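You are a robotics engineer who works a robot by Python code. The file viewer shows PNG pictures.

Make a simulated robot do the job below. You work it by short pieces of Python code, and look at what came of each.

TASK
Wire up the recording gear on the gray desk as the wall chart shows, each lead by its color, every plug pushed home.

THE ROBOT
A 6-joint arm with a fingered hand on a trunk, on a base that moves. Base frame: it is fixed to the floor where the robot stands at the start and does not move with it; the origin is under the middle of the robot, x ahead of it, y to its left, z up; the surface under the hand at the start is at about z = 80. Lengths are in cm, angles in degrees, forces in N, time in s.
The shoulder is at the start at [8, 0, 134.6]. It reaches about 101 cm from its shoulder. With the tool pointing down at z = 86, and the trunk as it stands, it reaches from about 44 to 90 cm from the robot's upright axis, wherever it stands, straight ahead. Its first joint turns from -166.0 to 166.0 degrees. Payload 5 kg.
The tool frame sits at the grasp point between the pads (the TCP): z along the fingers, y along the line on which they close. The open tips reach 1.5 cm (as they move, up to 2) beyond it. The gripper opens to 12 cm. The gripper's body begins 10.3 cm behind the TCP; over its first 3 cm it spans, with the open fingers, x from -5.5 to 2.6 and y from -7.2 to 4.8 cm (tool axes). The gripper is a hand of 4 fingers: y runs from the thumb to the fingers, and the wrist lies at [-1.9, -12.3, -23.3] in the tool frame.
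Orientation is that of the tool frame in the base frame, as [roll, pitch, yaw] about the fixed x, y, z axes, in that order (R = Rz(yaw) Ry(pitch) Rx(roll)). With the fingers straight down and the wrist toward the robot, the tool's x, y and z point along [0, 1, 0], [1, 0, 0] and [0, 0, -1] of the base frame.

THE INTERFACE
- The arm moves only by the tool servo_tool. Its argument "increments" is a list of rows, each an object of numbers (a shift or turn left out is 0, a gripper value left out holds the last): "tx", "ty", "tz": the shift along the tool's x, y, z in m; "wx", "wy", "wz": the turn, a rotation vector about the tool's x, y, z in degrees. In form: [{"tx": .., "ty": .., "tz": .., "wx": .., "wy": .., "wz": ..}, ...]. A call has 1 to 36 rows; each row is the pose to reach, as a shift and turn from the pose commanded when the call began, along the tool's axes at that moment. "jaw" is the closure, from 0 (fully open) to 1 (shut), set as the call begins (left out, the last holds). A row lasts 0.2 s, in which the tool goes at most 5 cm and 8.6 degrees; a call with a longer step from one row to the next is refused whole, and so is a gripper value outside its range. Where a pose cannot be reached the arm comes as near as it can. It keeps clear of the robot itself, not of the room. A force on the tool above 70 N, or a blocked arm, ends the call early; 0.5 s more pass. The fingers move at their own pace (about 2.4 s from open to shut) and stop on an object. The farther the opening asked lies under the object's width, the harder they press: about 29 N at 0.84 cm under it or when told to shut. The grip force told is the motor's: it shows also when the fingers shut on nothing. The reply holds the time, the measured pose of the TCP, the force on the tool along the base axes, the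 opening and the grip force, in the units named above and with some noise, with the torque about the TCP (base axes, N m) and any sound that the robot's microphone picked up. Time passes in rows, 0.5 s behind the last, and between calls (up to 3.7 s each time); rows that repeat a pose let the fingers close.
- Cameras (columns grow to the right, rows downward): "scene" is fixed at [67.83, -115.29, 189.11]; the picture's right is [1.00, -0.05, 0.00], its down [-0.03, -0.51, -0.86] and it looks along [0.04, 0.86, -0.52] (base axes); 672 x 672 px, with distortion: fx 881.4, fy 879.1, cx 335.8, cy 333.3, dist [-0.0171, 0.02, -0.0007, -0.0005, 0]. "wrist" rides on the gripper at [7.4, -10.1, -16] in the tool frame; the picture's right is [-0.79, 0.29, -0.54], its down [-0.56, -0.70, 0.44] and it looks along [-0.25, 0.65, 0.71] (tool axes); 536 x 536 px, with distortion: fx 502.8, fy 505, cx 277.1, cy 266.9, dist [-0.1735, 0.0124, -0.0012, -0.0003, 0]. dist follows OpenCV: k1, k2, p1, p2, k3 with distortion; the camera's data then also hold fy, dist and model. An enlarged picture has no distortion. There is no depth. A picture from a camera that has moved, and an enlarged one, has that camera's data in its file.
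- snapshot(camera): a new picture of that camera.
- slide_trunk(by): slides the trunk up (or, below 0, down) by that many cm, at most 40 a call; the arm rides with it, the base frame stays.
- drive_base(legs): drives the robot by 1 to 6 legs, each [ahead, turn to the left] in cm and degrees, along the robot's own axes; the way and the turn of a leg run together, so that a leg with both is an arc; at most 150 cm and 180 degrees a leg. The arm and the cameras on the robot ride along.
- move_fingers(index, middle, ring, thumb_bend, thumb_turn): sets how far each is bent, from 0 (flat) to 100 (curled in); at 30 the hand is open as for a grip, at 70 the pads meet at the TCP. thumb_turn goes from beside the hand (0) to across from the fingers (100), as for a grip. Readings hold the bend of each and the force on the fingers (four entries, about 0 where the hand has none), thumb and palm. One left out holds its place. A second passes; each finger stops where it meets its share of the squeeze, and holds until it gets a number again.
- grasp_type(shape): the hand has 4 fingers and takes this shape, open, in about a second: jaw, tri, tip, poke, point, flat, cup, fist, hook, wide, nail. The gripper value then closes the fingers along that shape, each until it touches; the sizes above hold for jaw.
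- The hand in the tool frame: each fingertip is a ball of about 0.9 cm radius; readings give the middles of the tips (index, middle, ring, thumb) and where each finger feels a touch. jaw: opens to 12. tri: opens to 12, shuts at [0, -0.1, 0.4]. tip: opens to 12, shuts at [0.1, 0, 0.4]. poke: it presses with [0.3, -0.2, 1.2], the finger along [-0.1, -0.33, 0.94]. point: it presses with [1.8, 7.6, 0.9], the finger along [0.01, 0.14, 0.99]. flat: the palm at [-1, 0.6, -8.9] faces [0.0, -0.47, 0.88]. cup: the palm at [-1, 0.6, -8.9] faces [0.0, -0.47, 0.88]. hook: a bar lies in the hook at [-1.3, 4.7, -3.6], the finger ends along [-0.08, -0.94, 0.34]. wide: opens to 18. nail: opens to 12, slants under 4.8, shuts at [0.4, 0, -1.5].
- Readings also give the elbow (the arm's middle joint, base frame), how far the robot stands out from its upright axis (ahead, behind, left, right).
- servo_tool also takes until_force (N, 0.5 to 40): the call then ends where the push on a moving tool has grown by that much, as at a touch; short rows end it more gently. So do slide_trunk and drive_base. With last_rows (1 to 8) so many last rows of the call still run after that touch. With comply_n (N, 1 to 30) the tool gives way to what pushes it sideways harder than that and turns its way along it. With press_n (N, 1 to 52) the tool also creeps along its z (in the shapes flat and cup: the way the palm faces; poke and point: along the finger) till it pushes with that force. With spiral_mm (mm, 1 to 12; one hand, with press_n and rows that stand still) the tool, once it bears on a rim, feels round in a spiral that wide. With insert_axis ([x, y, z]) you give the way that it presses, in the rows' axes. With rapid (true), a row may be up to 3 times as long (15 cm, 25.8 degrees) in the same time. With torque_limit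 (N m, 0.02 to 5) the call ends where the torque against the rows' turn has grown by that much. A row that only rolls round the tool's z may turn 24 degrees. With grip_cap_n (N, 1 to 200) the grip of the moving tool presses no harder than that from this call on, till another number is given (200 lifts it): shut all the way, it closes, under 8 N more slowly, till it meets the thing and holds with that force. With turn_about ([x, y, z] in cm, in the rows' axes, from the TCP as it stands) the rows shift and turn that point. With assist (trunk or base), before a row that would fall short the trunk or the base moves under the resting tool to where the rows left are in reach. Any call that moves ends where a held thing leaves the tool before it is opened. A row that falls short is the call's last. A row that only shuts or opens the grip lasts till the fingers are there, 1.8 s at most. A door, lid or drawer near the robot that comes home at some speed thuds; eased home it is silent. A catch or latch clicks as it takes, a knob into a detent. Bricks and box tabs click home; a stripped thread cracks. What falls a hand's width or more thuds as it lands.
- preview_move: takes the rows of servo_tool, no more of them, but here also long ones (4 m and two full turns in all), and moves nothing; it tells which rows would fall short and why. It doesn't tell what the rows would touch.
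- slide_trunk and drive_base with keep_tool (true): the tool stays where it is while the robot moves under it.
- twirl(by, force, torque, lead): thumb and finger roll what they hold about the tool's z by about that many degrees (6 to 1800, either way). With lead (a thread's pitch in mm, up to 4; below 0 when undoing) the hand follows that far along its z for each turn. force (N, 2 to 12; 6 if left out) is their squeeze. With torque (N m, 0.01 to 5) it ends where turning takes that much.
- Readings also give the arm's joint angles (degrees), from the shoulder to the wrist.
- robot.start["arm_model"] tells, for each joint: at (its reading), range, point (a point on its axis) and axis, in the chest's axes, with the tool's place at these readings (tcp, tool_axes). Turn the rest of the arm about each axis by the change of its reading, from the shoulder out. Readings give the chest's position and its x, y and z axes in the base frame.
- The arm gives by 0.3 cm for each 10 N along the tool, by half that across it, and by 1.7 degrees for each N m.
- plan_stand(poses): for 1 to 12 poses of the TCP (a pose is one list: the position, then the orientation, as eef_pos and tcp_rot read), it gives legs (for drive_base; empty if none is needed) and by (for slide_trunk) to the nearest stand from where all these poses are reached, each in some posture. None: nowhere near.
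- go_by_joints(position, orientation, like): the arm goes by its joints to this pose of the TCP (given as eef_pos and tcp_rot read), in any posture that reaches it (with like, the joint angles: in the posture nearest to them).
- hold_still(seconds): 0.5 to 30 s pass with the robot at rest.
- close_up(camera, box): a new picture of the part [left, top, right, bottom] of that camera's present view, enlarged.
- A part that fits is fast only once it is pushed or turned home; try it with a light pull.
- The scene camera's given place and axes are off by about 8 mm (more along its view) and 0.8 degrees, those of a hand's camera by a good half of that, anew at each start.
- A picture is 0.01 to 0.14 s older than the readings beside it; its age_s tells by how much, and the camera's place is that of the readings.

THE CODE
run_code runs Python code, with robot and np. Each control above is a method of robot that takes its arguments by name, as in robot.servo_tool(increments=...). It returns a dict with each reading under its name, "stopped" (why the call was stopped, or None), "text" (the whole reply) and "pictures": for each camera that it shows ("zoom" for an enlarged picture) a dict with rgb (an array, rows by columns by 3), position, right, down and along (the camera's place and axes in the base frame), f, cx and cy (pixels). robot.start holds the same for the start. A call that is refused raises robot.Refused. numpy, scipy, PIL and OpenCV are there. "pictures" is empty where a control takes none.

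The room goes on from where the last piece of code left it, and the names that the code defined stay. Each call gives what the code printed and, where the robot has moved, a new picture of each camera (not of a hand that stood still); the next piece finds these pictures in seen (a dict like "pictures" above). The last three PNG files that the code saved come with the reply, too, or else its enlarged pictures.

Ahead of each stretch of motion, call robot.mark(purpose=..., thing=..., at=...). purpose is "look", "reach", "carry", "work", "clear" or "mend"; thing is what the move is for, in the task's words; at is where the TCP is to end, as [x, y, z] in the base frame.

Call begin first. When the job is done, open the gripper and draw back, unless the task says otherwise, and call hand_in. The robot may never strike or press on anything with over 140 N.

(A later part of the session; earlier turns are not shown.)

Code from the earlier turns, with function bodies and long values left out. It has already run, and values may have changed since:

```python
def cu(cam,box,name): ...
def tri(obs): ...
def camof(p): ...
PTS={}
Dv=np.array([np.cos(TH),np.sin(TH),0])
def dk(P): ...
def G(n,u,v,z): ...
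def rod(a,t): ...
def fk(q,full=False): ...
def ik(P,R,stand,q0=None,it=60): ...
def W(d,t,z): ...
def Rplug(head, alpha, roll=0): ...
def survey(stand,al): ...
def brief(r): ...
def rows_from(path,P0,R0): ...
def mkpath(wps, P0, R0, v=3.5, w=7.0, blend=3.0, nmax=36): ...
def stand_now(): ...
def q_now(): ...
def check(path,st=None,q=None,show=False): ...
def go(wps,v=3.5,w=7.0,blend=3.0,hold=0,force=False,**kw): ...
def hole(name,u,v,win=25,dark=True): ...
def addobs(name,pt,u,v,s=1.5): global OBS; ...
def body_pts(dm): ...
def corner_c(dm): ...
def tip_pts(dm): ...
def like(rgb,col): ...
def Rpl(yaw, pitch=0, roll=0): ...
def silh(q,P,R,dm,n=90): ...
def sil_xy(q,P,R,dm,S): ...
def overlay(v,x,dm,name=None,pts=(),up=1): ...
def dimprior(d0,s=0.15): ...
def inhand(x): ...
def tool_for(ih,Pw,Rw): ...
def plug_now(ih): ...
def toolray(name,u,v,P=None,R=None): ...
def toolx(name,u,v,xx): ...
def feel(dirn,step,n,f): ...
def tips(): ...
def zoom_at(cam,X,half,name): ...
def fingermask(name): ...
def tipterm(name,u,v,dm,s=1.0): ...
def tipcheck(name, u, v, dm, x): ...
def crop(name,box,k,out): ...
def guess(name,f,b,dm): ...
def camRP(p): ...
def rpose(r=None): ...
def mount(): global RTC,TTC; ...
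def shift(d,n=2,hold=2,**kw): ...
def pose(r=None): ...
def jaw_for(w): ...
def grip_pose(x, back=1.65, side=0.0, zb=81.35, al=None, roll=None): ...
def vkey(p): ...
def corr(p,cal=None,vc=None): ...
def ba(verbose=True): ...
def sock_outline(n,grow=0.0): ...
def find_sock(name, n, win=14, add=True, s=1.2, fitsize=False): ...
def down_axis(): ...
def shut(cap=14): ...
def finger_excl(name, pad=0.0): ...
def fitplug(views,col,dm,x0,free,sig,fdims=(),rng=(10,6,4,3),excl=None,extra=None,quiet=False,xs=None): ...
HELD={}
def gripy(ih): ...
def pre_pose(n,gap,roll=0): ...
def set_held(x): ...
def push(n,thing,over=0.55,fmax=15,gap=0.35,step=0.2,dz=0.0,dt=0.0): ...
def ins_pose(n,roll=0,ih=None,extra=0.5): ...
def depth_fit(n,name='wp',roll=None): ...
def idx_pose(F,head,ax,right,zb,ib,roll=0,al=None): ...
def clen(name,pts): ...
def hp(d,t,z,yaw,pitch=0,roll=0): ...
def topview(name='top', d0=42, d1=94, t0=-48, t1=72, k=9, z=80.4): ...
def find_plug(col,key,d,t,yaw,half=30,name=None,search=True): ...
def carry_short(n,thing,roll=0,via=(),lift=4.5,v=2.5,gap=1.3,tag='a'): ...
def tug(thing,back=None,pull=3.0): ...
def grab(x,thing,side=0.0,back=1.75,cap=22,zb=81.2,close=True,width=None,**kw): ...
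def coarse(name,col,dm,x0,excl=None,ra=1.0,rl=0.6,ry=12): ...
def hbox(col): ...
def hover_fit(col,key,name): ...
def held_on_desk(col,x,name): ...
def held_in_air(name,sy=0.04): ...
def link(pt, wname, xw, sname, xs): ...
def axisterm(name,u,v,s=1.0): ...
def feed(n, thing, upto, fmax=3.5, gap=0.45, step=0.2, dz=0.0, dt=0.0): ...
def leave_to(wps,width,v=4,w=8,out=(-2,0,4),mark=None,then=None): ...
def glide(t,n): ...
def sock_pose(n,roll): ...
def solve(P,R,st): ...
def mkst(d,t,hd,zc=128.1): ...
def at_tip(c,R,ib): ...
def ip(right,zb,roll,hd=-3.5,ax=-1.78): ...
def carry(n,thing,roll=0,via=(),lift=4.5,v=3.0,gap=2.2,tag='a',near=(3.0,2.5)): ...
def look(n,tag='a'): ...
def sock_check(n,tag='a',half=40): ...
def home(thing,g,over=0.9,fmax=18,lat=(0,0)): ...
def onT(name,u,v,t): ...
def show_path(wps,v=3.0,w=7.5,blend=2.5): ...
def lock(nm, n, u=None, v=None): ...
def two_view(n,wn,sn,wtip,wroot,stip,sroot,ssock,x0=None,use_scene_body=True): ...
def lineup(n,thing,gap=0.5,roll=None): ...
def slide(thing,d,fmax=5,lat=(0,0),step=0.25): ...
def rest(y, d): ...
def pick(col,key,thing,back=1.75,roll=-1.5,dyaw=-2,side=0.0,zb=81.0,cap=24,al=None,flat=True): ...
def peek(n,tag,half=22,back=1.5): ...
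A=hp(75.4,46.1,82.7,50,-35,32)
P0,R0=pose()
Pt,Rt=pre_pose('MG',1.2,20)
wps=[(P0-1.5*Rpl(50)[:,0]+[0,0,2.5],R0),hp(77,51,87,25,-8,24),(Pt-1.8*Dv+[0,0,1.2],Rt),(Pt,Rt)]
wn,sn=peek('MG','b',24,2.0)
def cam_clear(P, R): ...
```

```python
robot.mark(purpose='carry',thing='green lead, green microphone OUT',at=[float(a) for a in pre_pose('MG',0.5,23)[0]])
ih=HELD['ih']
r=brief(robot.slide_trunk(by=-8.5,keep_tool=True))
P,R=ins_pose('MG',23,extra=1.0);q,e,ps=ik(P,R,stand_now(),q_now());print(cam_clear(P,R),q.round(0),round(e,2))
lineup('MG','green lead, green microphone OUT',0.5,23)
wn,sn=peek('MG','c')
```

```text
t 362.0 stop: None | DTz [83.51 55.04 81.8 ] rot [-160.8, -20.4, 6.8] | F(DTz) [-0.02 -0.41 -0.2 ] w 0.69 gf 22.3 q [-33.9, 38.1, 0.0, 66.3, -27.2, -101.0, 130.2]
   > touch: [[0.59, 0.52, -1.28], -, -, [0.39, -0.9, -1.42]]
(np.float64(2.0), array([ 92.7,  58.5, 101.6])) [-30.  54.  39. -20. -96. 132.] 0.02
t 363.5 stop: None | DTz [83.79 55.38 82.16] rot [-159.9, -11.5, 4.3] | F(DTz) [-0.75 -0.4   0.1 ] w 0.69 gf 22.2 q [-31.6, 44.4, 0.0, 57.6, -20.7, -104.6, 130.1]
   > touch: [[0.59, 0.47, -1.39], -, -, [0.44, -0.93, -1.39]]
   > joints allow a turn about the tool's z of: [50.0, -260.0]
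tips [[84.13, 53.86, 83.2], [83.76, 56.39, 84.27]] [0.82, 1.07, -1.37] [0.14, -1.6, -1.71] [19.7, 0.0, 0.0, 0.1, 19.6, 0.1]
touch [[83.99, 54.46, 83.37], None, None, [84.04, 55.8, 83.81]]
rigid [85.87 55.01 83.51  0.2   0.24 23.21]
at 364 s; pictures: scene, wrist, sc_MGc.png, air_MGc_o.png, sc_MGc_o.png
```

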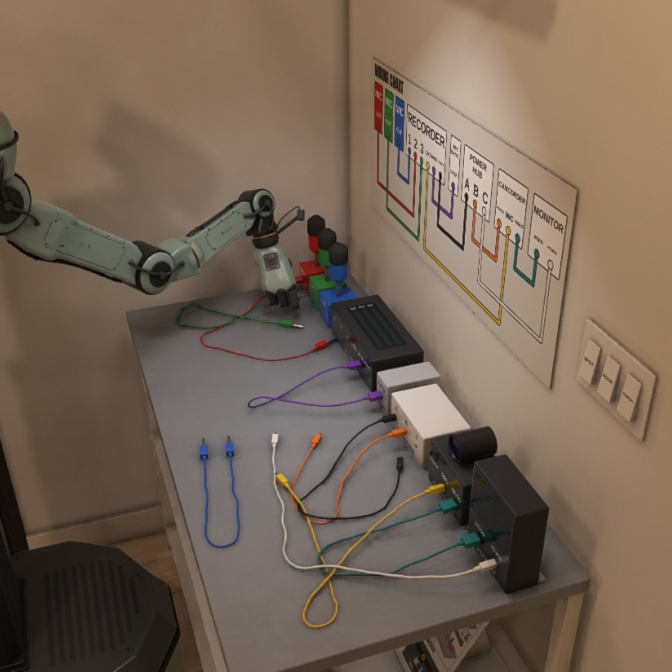

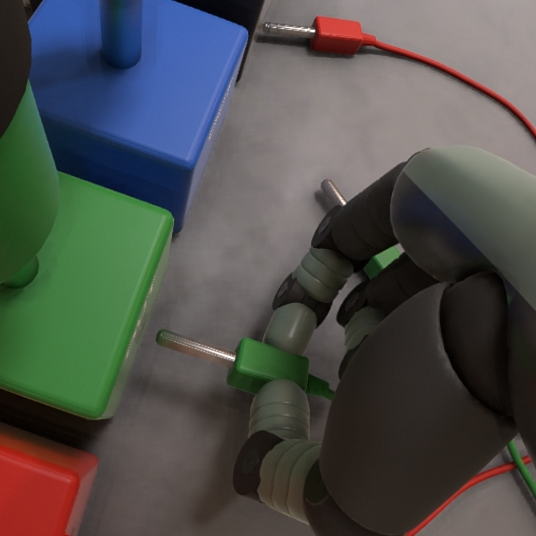

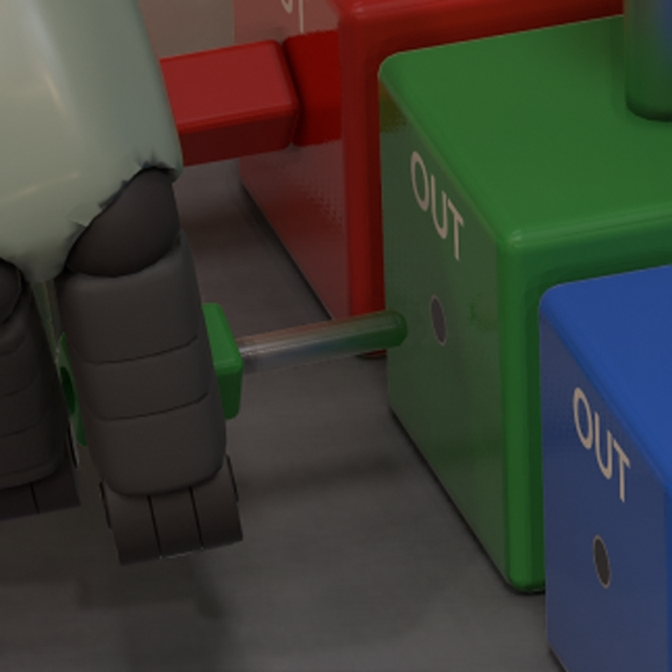

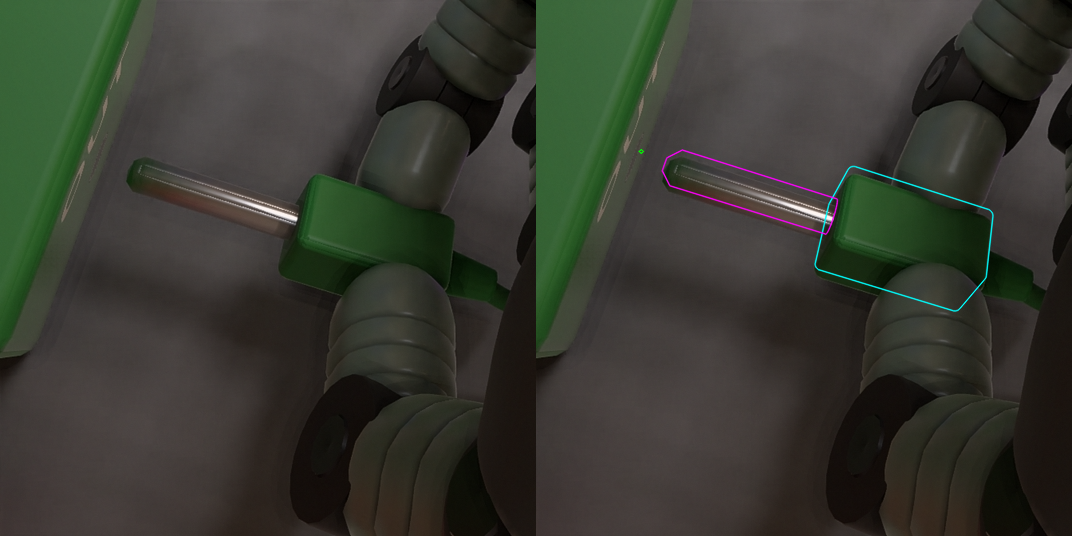

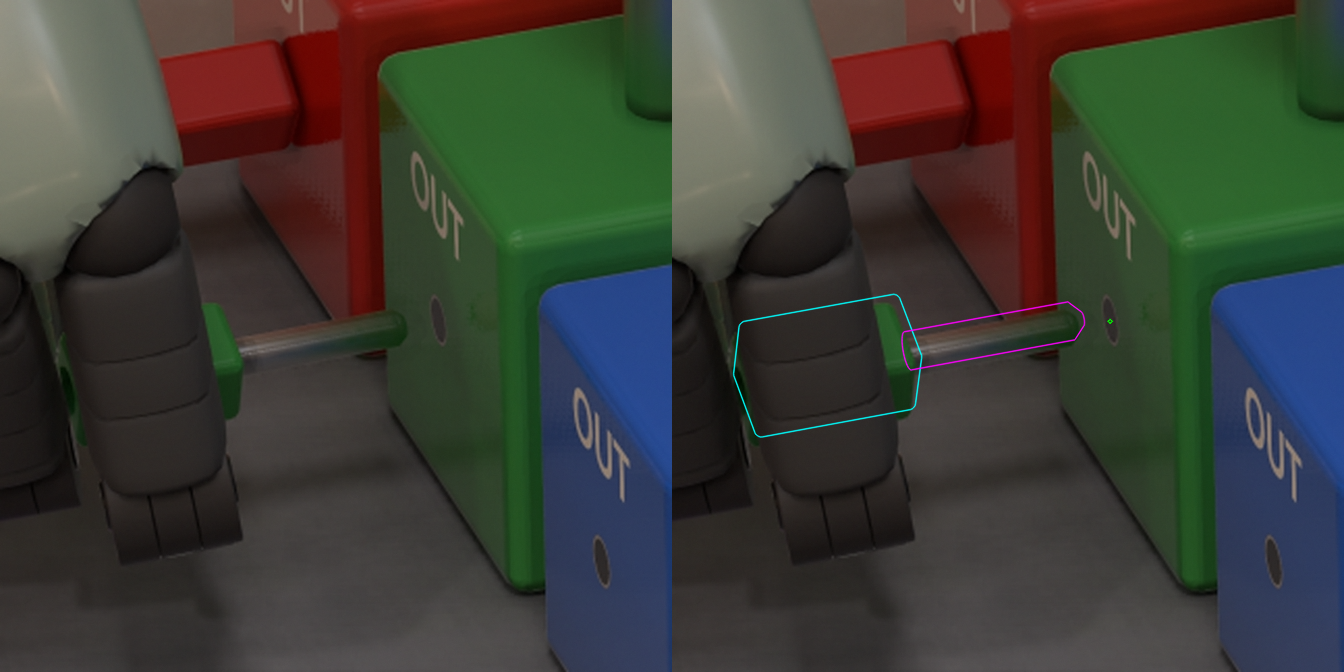

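```python
r=slide('green lead, green microphone OUT',2.9,6,(-0.04,0.0))
wn,sn=peek('MG','d');print(cam_clear(*pose()))
```

```text
t 366.6 stop: stopped in row 12: the force on the tool changed by as much as was asked; the commanded pose now lies on the row's line, as far along as the tool got | DTz [86.36 55.31 82.13] rot [-160.0, -11.6, 4.4] | F(DTz) [-1.85  0.45 -0.4 ] w 0.7 gf 22.0 q [-30.4, 48.9, 0.0, 48.8, -20.4, -100.2, 130.6]
   > touch: [[0.59, 0.49, -1.32], -, -, [0.36, -0.86, -1.37]]
   > joints allow a turn about the tool's z of: [20.0, -230.0]
   > stopped in row 12: the force on the tool changed by as much as was asked; the commanded pose now lies on the row's line, as far along as the tool got
tips [[86.61, 53.75, 83.18], [86.23, 56.28, 84.26]] [0.82, 1.07, -1.37] [0.14, -1.6, -1.71] [20.0, 0.0, 0.0, 0.1, 19.9, 0.1]
touch [[86.48, 54.35, 83.29], None, None, [86.43, 55.65, 83.74]]
rigid [88.35 54.91 83.5   0.31  0.38 23.21] went 2.48
rigid [88.35 54.91 83.5   0.31  0.38 23.21]
(np.float64(2.59), array([ 90.6,  58.5, 101.7]))
at 367 s; pictures: scene, wrist, sc_MGd.png, air_MGd_o.png, sc_MGd_o.png
```

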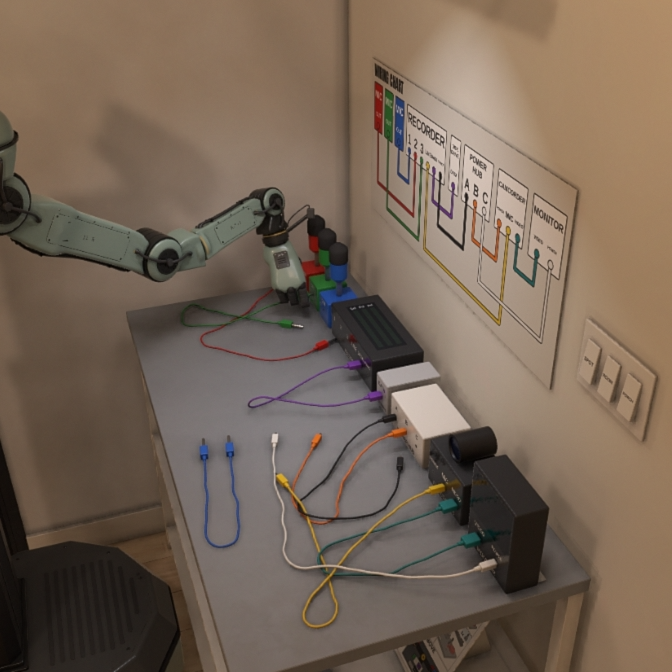

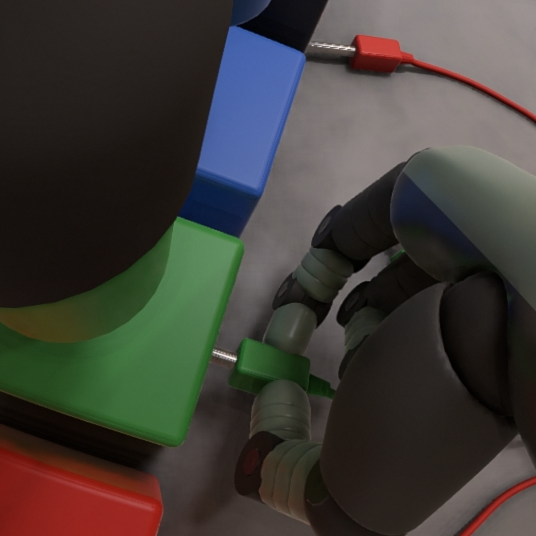

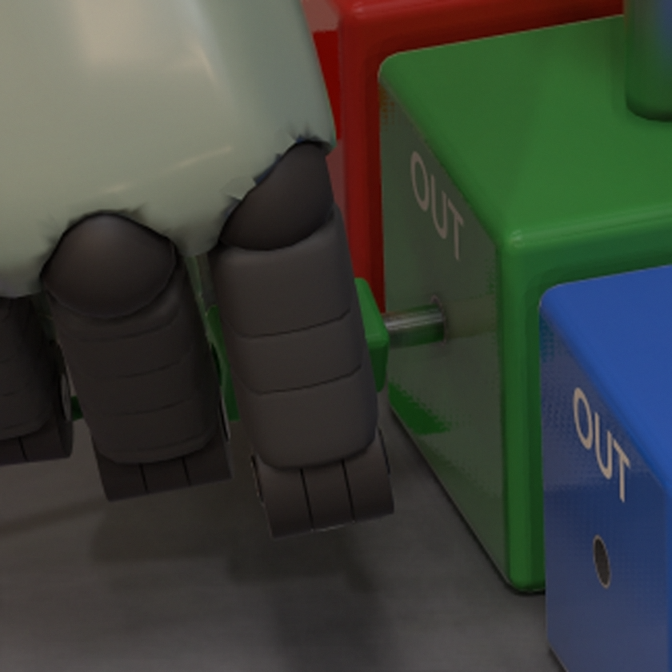

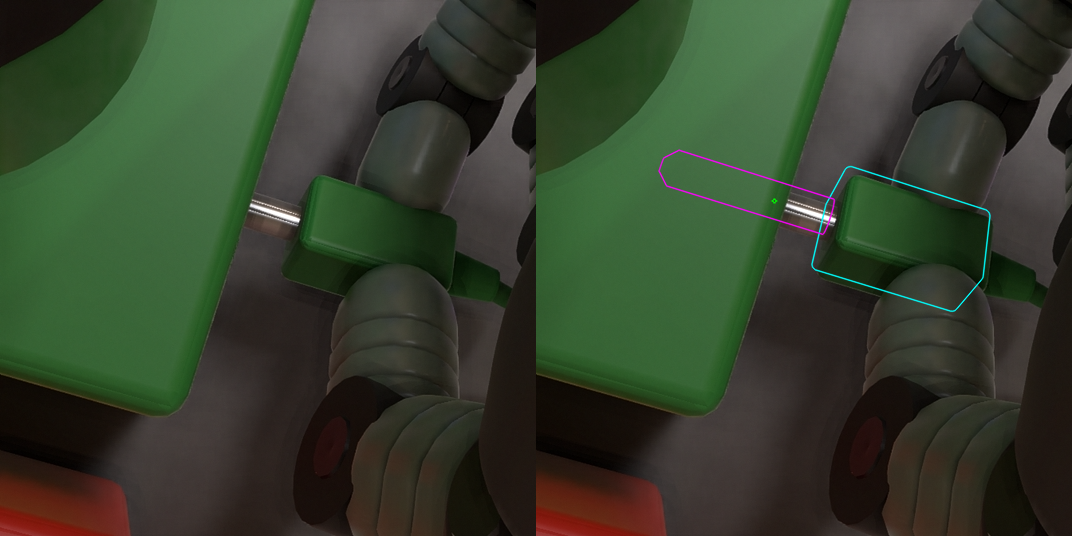

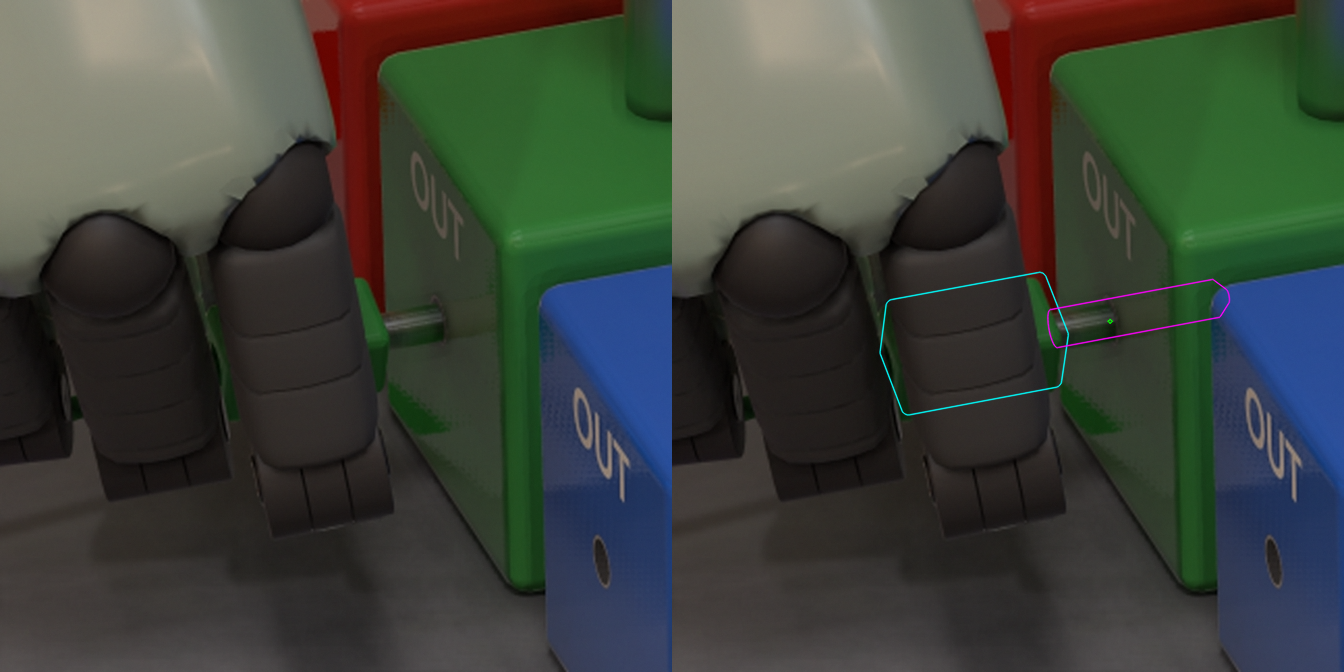

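```python
ok=home('green lead, green microphone OUT',1.05,over=1.0,fmax=15)
zoom_at('scene',PTS['MG']-1.5*Dv,22,'sc');cu('wrist',[150,290,350,470],'wp')
if ok:
    r=tug('green lead');tips();print(plug_now(HELD['ih']))
```

```text
t 369.6 stop: stopped in row 11: the force on the tool changed by as much as was asked; the commanded pose now lies on the row's line, as far along as the tool got | DTz [87.55 55.29 82.15] rot [-160.0, -11.5, 4.2] | F(DTz) [-6.71  1.3   3.3 ] w 0.69 gf 22.0 q [-29.9, 52.1, 0.0, 42.4, -20.4, -97.2, 131.5]
   > touch: [[0.54, 0.54, -1.2], -, -, [0.17, -0.88, -1.25]]
   > joints allow a turn about the tool's z of: [10.0, -220.0]
   > heard: snap
   > stopped in row 11: the force on the tool changed by as much as was asked; the commanded pose now lies on the row's line, as far along as the tool got
tips [[87.86, 53.69, 83.21], [87.52, 56.27, 84.27]] [0.82, 1.07, -1.37] [0.15, -1.64, -1.68] [21.5, 0.1, 0.1, 0.0, 22.5, 0.0]
touch [[87.71, 54.29, 83.18], None, None, [87.55, 55.68, 83.62]]
plug if rigid [89.61 54.84 83.53  0.04  0.3  23.07]
t 370.6 stop: None | DTz [87.46 55.28 82.19] rot [-160.1, -11.4, 4.3] | F(DTz) [ 5.01  0.68 -0.1 ] w 0.68 gf 21.6 q [-30.0, 51.4, 0.0, 44.0, -20.4, -98.1, 131.1]
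   > mean force: [3.97, 1.92, -0.16]
   > touch: [[0.45, 0.52, -1.07], -, -, [0.2, -0.9, -1.32]]
   > joints allow a turn about the tool's z of: [20.0, -220.0]
tips [[87.71, 53.79, 83.25], [87.36, 56.32, 84.31]] [0.82, 1.07, -1.37] [0.16, -1.59, -1.7] [20.5, 0.0, 0.0, 0.0, 21.2, 0.0]
touch [[87.51, 54.47, 83.09], None, None, [87.4, 55.78, 83.74]]
[89.45 54.95 83.56  0.16  0.17 23.06]
at 371 s; pictures: scene, wrist, sc.png, wp.png
```

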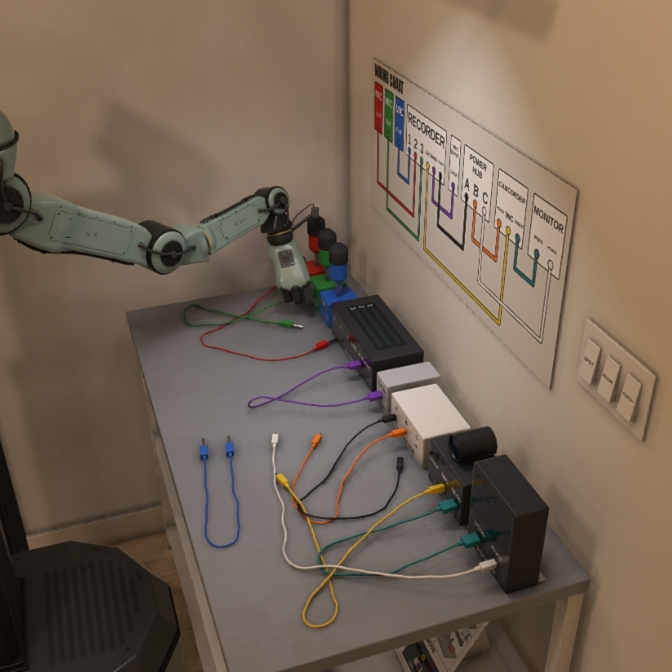

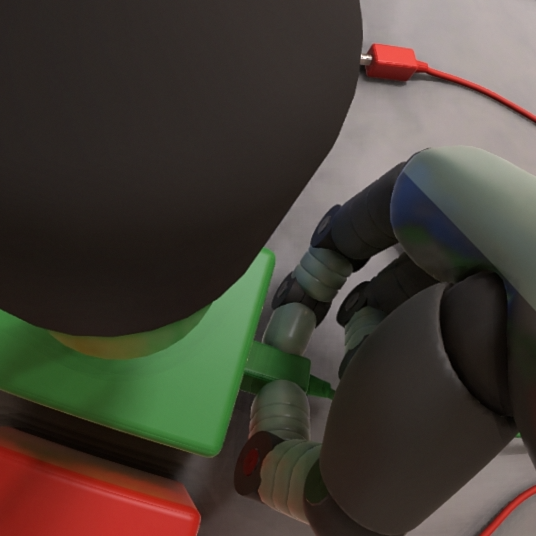

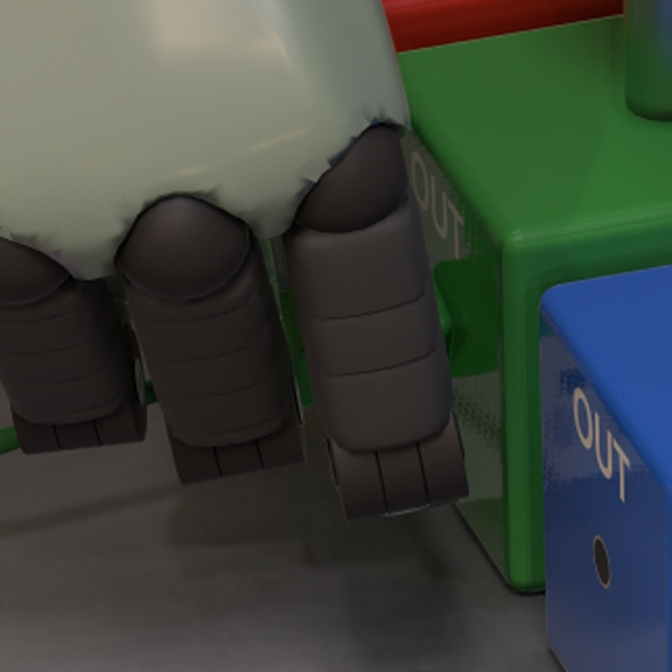

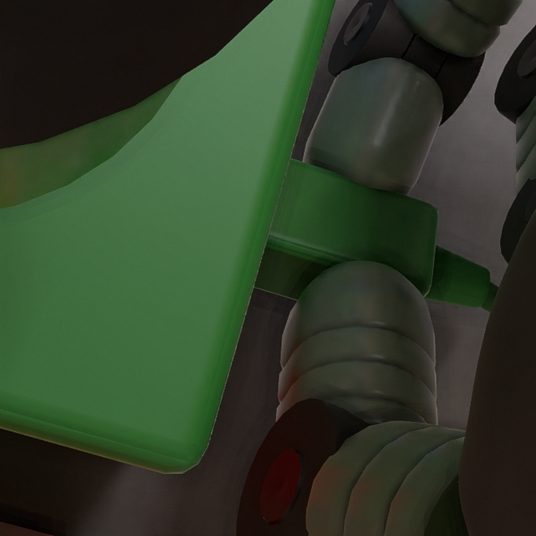

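```python
zoom_at('scene',W(63,-31,80.5),42,'s_y');zoom_at('scene',W(66,-13,80.5),45,'s_x')
topview(k=13,d0=52,d1=92,t0=-46,t1=30)
```

```text
at 371 s; pictures: s_y.png, s_x.png, top.png
```

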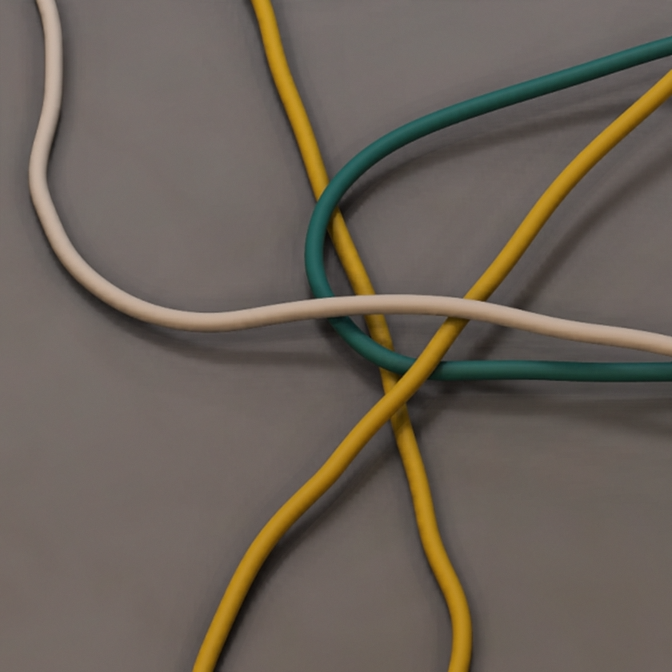

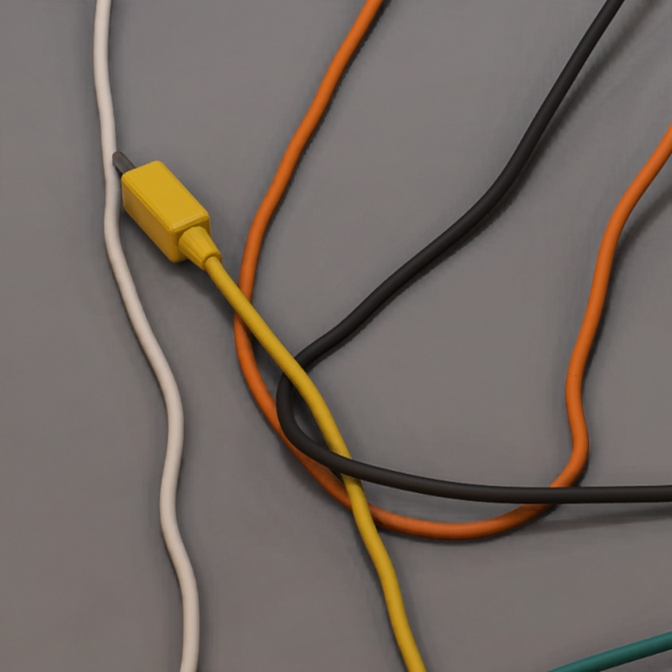

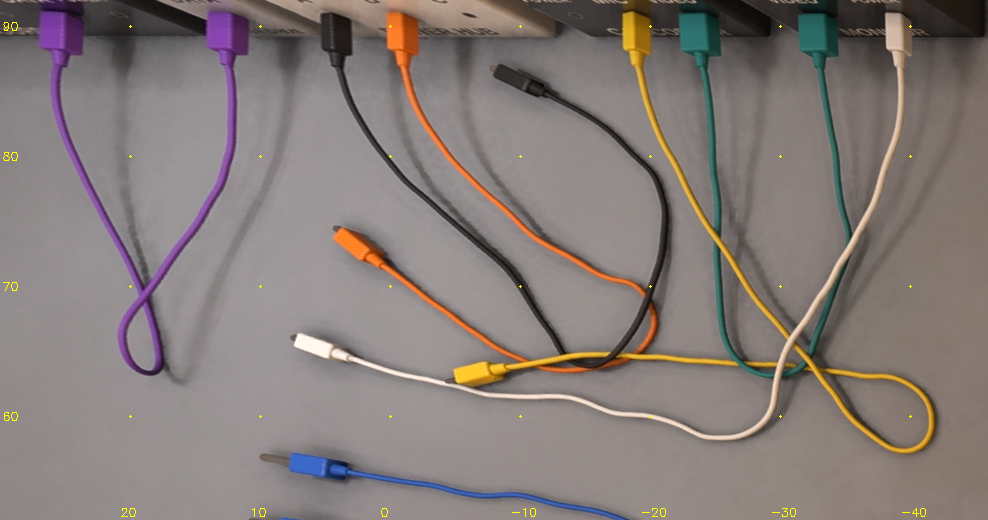

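```python
x=find_plug('orange','o1',74.3,3.6,57)
xh=x.copy();xh[3]-=2
Ph,Rh=grip_pose(xh,1.8,0,82.9,roll=-1.5)
r=leave_to([(W(77,30,89),Rplug(25,20,8)),(Ph+[0,0,3.0],Rh),(Ph,Rh)],2.1,out=(-3.5,0,3.0),mark='orange lead');tips()
hover_fit('orange','o1','h_o1')
```

```text
fit [73.92  3.25 80.55 50.74  0.    0.  ] {} n [78] med 0.34 sd [0.01, 0.01, 0.37]
t 372.5 stop: None | DTz [87.38 55.23 82.25] rot [-160.0, -11.4, 4.2] | F(DTz) [0.09 0.29 0.1 ] w 2.27 gf 0.1 q [-30.1, 51.6, 0.0, 43.6, -20.4, -98.0, 131.2]
   > mean force: [0.39, -0.08, -0.35]
   > joints allow a turn about the tool's z of: [20.0, -220.0]
t 376.5 stop: None | DTz [72.98  1.92 81.22] rot [178.5, -20.0, 66.1] | F(DTz) [-0.67  0.2   1.2 ] w 2.25 gf 0.0 q [33.4, 9.3, 0.0, 106.4, 11.7, -74.5, 14.7]
   > joints allow a turn about the tool's z of: [80.0, -130.0]
tips [[74.29, 0.53, 82.69], [71.07, 3.04, 82.76]] [0.44, 1.97, -1.47] [0.27, -2.1, -1.71] [0.0, 0.0, 0.1, 0.0, 0.0, 0.0]
fit [73.9   3.35 80.55 50.97  0.    0.  ] {} n [58] med 0.16 sd [0.01, 0.01, 0.39]
moved by [-0.02  0.1   0.    0.24  0.    0.  ]
at 376 s; pictures: scene, wrist, s_o1_o.png, h_o1.png, h_o1_o.png
```

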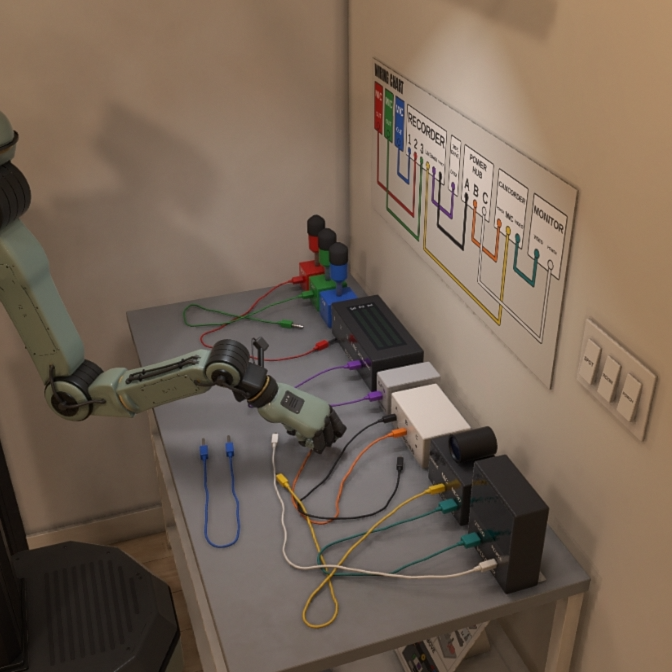

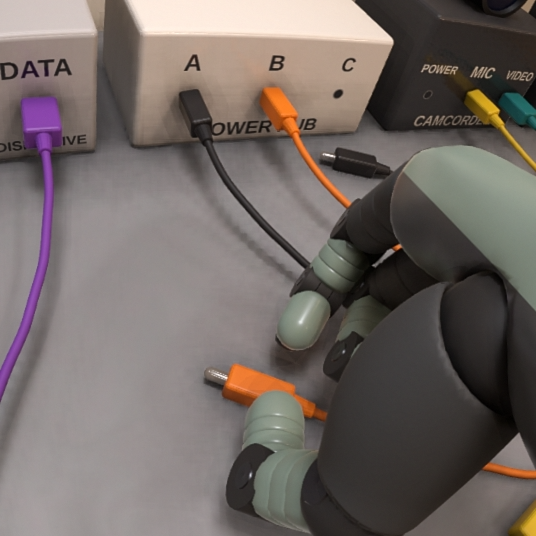

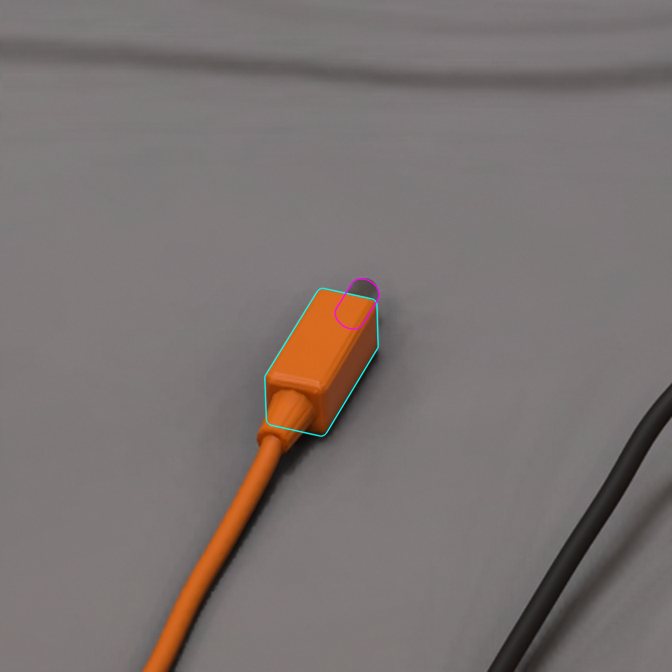

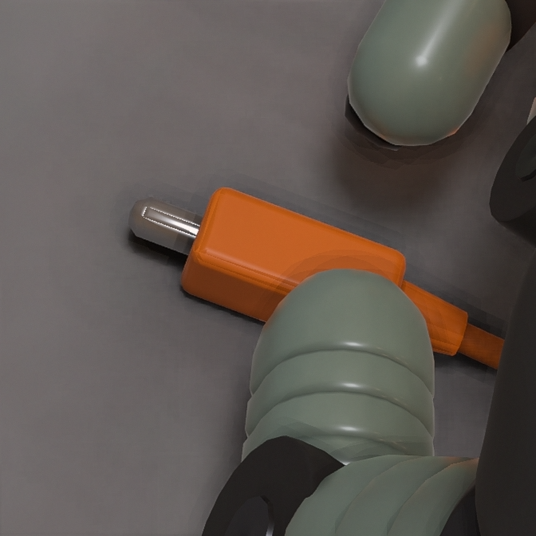

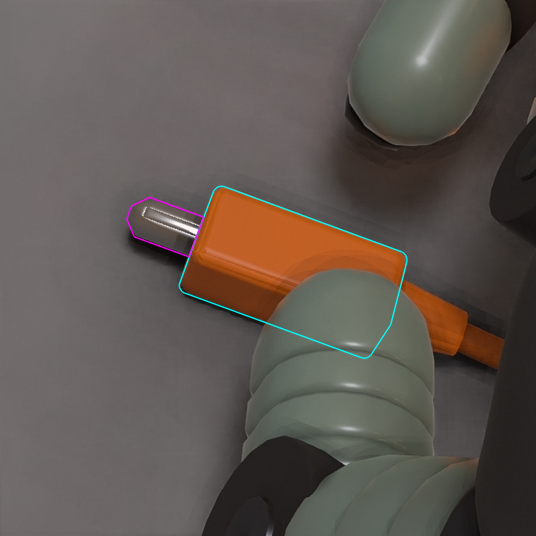

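```python
for n in('C','CP'):
    zoom_at('wrist',PTS[n],45,'w_%s_o'%n);find_sock('w_%s_o'%n,n,win=28,add=True)
xg=pick('orange','o1','orange lead',back=1.9,roll=-2,cap=23)
ba(False);print([(n,dk(PTS[n])) for n in('C','CP','POW','LINE')])
```

```text
w_C_o C score 1.45 shift -0.5 9.3 [262.6 286.1]
w_CP_o CP score 0.95 shift -4.0 8.5 [256.1 287.8]
t 377.8 stop: None | DTz [72.92  2.14 79.52] rot [177.8, -20.2, 66.7] | F(DTz) [0.61 0.65 0.7 ] w 2.25 gf 0.0 q [33.3, 8.2, 0.0, 104.5, 12.2, -71.2, 13.6]
   > touch: [-, -, -, [-0.39, -2.31, -0.65]]
   > joints allow a turn about the tool's z of: [90.0, -140.0]
tips [[74.23, 0.75, 81.11], [70.99, 3.22, 81.12]] [0.44, 1.97, -1.47] [0.26, -2.09, -1.7] [0.0, 0.0, 0.1, 0.1, 0.7, 0.0]
touch [None, None, None, [70.7, 3.15, 79.9]]
t 380.4 stop: None | DTz [72.95  2.14 79.36] rot [177.8, -20.1, 66.7] | F(DTz) [0.91 0.25 1.5 ] w 0.54 gf 22.9 q [33.4, 8.2, 0.0, 104.4, 12.2, -71.0, 13.6]
   > mean force: [-0.57, 0.24, 3.22]
   > touch: [[0.48, 0.43, -1.14], -, -, [0.3, -0.97, -1.15]]
   > joints allow a turn about the tool's z of: [90.0, -140.0]
tips [[73.7, 1.5, 80.94], [71.51, 2.83, 81.03]] [0.66, 0.99, -1.37] [0.32, -1.53, -1.68] [18.9, 0.0, 0.1, 0.0, 20.8, 0.0]
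touch [[73.23, 1.79, 80.64], None, None, [72.06, 2.58, 80.54]]
fit [73.63  3.47 80.55 57.13 -0.17  1.22] {'L': 2.752, 'w': 1.17, 'h': 1.162} n [36] med 0.45 sd [0.01, 0.01, 0.02, 0.65, 0.67, 1.82, 0.02, 0.01, 0.02]
in hand [ 1.89 -0.36 -0.55] touch [[0.48, 0.43, -1.14], None, None, [0.3, -0.97, -1.15]]
[('C', array([89.25, -9.54, 83.47])), ('CP', array([ 89.23, -17.48,  83.48])), ('POW', array([89.28, 16.67, 83.48])), ('LINE', array([89.3 , 25.07, 83.48]))]
at 380 s; pictures: scene, wrist, w_CP_o.png, hd_o1.png, hd_o1_o.png
```

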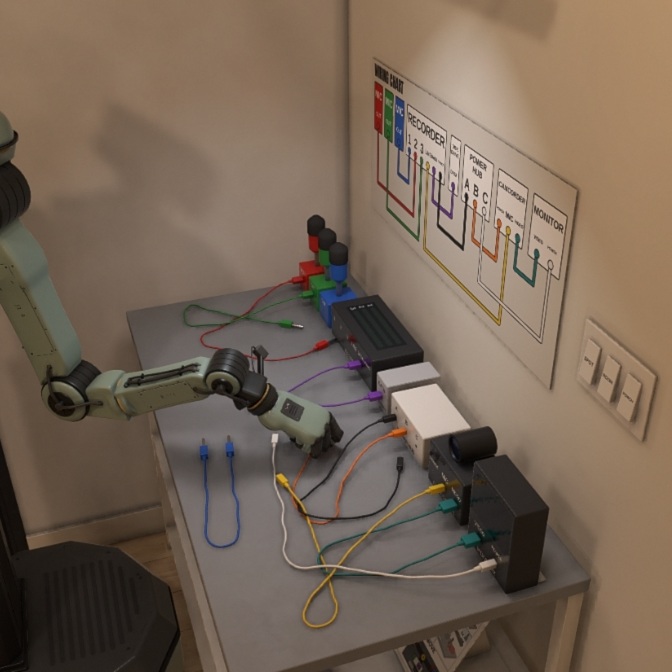

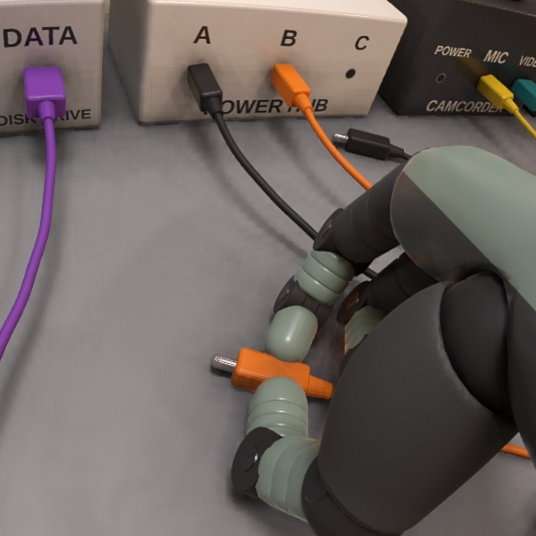

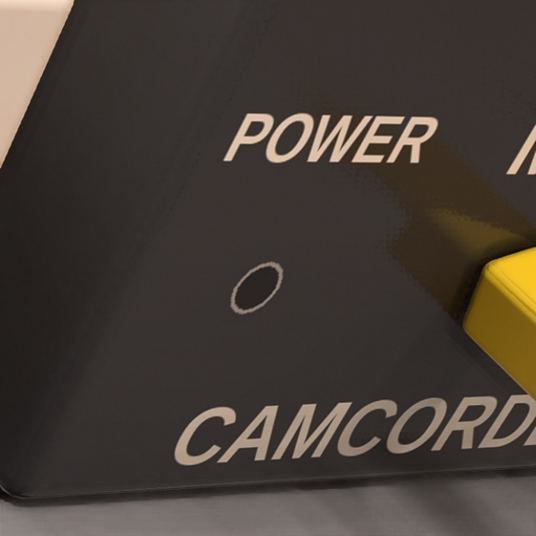

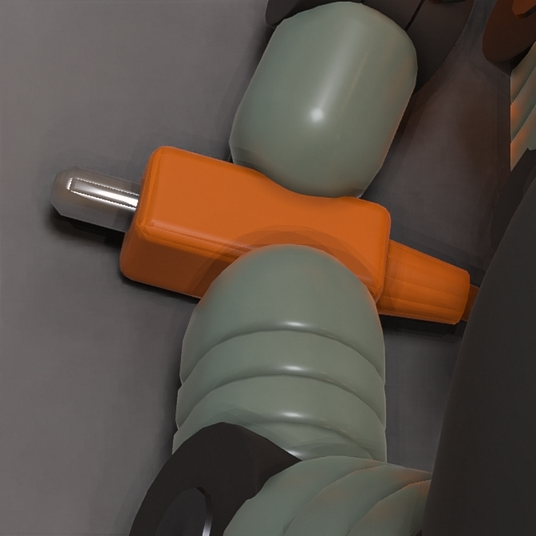

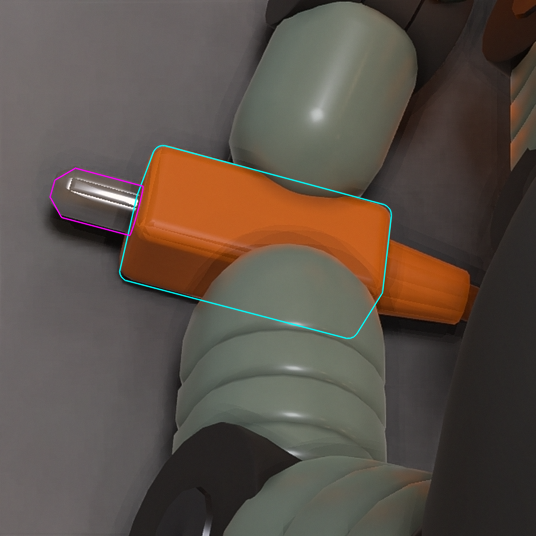

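```python
def carry(n,thing,roll=0,via=(),lift=4.5,v=3.0,gap=2.0,near=(2.0,2.0),w=7.5,blend=2.0):
    Pt,Rt=pre_pose(n,gap,roll);P0,R0=pose()
    robot.mark(purpose='carry',thing=thing,at=[float(a) for a in Pt])
    r=go([(P0+[0,0,lift],R0)]+list(via)+[(Pt-near[0]*Dv+[0,0,near[1]],Rt),(Pt,Rt)],v=v,w=w,blend=blend,hold=1);tips();return r
P,R=ins_pose('CP',-12,extra=1.0);q,e,ps=solve(P,R,stand_now());print(q.round(0),e)
r=carry('CP','orange lead, camcorder POWER',-12,via=[hp(78,-7,87,25,5,-5)],lift=5,v=2.2,gap=1.8)
wn,sn=peek('CP','a')
```

```text
[ 23.  43.  47. -50. -60.  94.] 0.018419202765813054
t 384.0 stop: None | DTz [ 85.02 -17.92  82.32] rot [163.6, -21.4, 14.7] | F(DTz) [ 0.61  0.65 -0.2 ] w 0.51 gf 23.2 q [24.4, 36.0, 0.0, 59.5, -47.5, -62.7, 87.8]
   > touch: [[0.46, 0.41, -1.05], -, -, [0.18, -0.79, -1.18]]
   > joints allow a turn about the tool's z of: [40.0, -150.0]
tips [[85.02, -18.49, 84.0], [84.99, -16.03, 83.51]] [0.66, 0.99, -1.37] [0.37, -1.49, -1.67] [18.9, 0.0, 0.0, 0.0, 19.1, 0.1]
touch [[85.02, -18.03, 83.49], None, None, [84.88, -16.83, 83.18]]
rigid [ 86.63 -17.49  83.36   0.04   0.04 -12.24]
at 384 s; pictures: scene, wrist, sc_CPa.png, air_CPa_o.png, sc_CPa_o.png
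```

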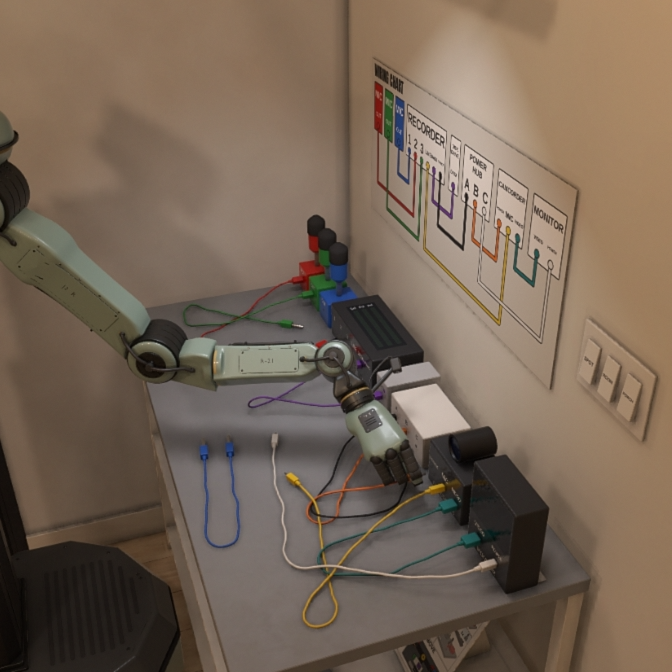

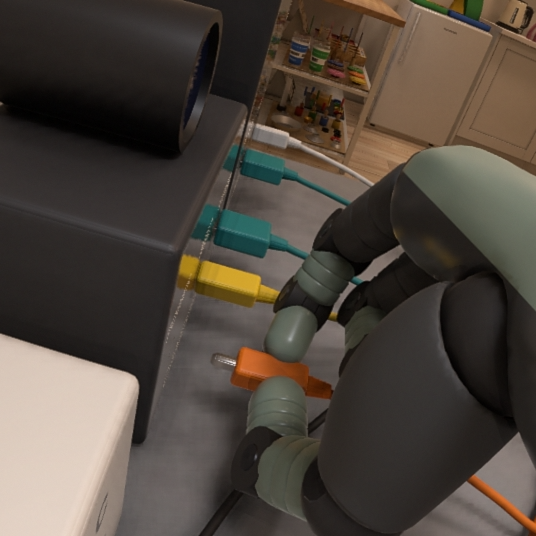

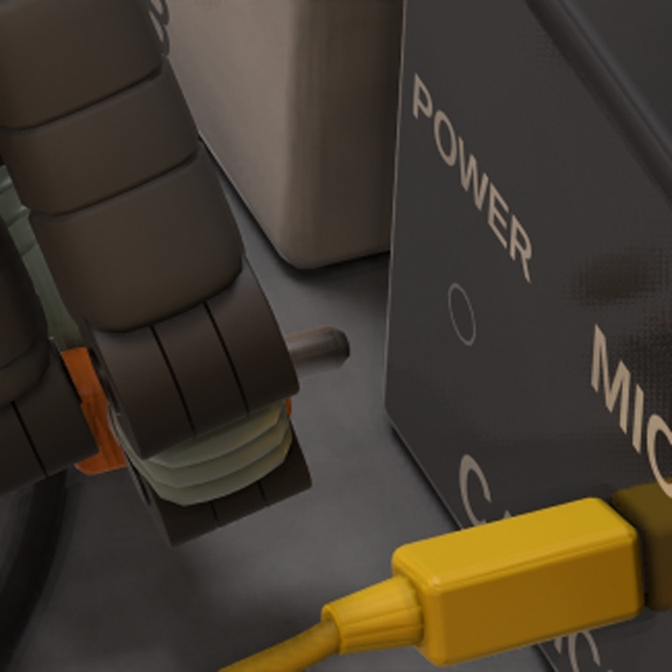

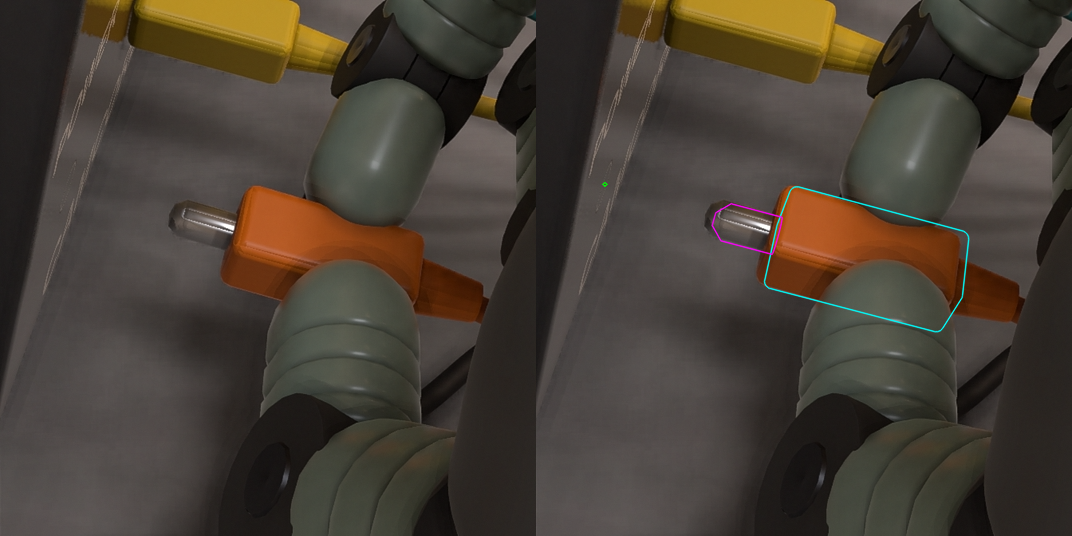

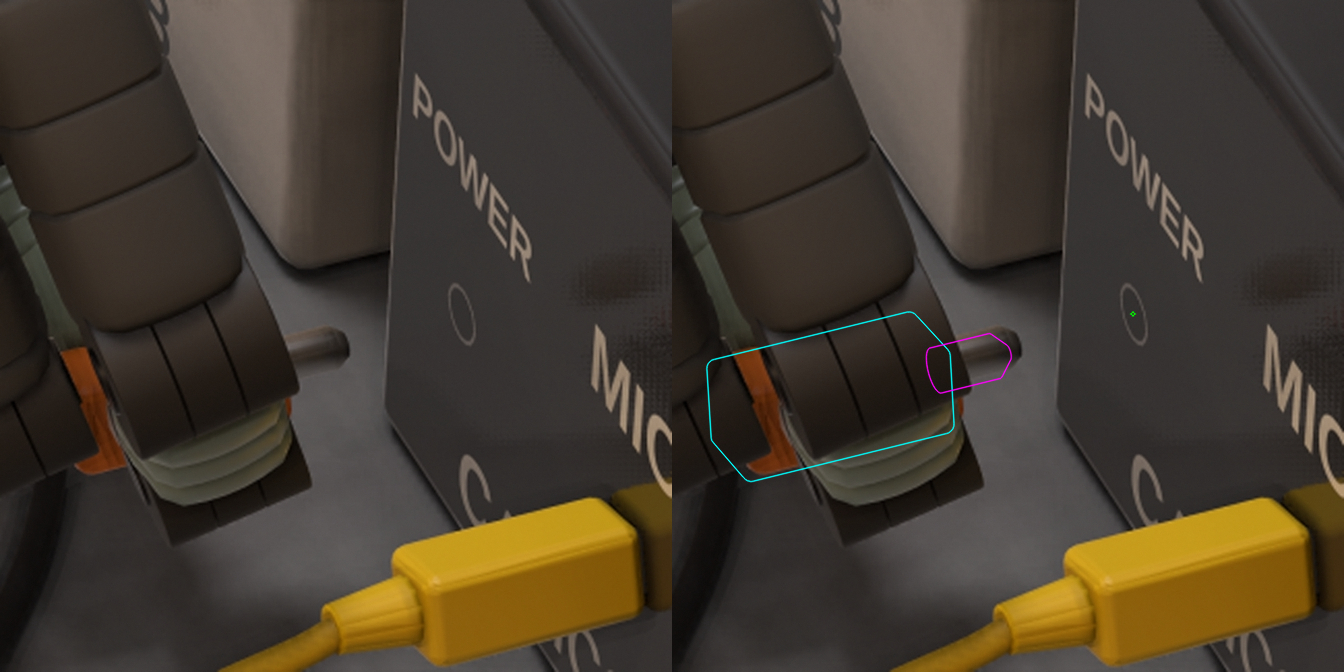

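```python
xg=two_view('CP',wn,sn,(186,221.5),None,(329,349),(292,358),(461.5,315))
r,g=feed('CP','orange lead, camcorder POWER',0.3,fmax=4)
wn,sn=peek('CP','b')
```

```text
scene offset [0.98 1.55]
fit [ 86.8  -17.44  83.43  -1.32   0.2  -15.36] {} n [34] med 0.57 sd [0.01, 0.01, 0.01, 1.25, 1.27, 1.84]
resid [-0.5 -1.8 -1.4  0.6 -0.2 -0.5] tip [ 87.75 -17.46  83.43] socket [ 89.23 -17.48  83.48]
t 386.9 stop: stopped in row 11: the force on the tool changed by as much as was asked; the commanded pose now lies on the row's line, as far along as the tool got | DTz [ 86.88 -17.87  82.29] rot [163.6, -21.3, 15.9] | F(DTz) [0.08 1.65 0.4 ] w 0.5 gf 23.2 q [24.1, 38.8, 0.0, 54.5, -48.0, -60.5, 89.0]
   > touch: [[0.47, 0.35, -1.09], -, -, [0.24, -0.84, -1.18]]
   > joints allow a turn about the tool's z of: [30.0, -140.0]
   > stopped in row 11: the force on the tool changed by as much as was asked; the commanded pose now lies on the row's line, as far along as the tool got
plug if rigid [ 88.63 -17.35  83.53  -0.03   0.13 -15.35] socket [ 89.23 -17.48  83.48] gap 0.60
rigid [ 88.63 -17.35  83.53  -0.03   0.13 -15.35]
at 387 s; pictures: scene, wrist, sc_CPb.png, air_CPb_o.png, sc_CPb_o.png
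```

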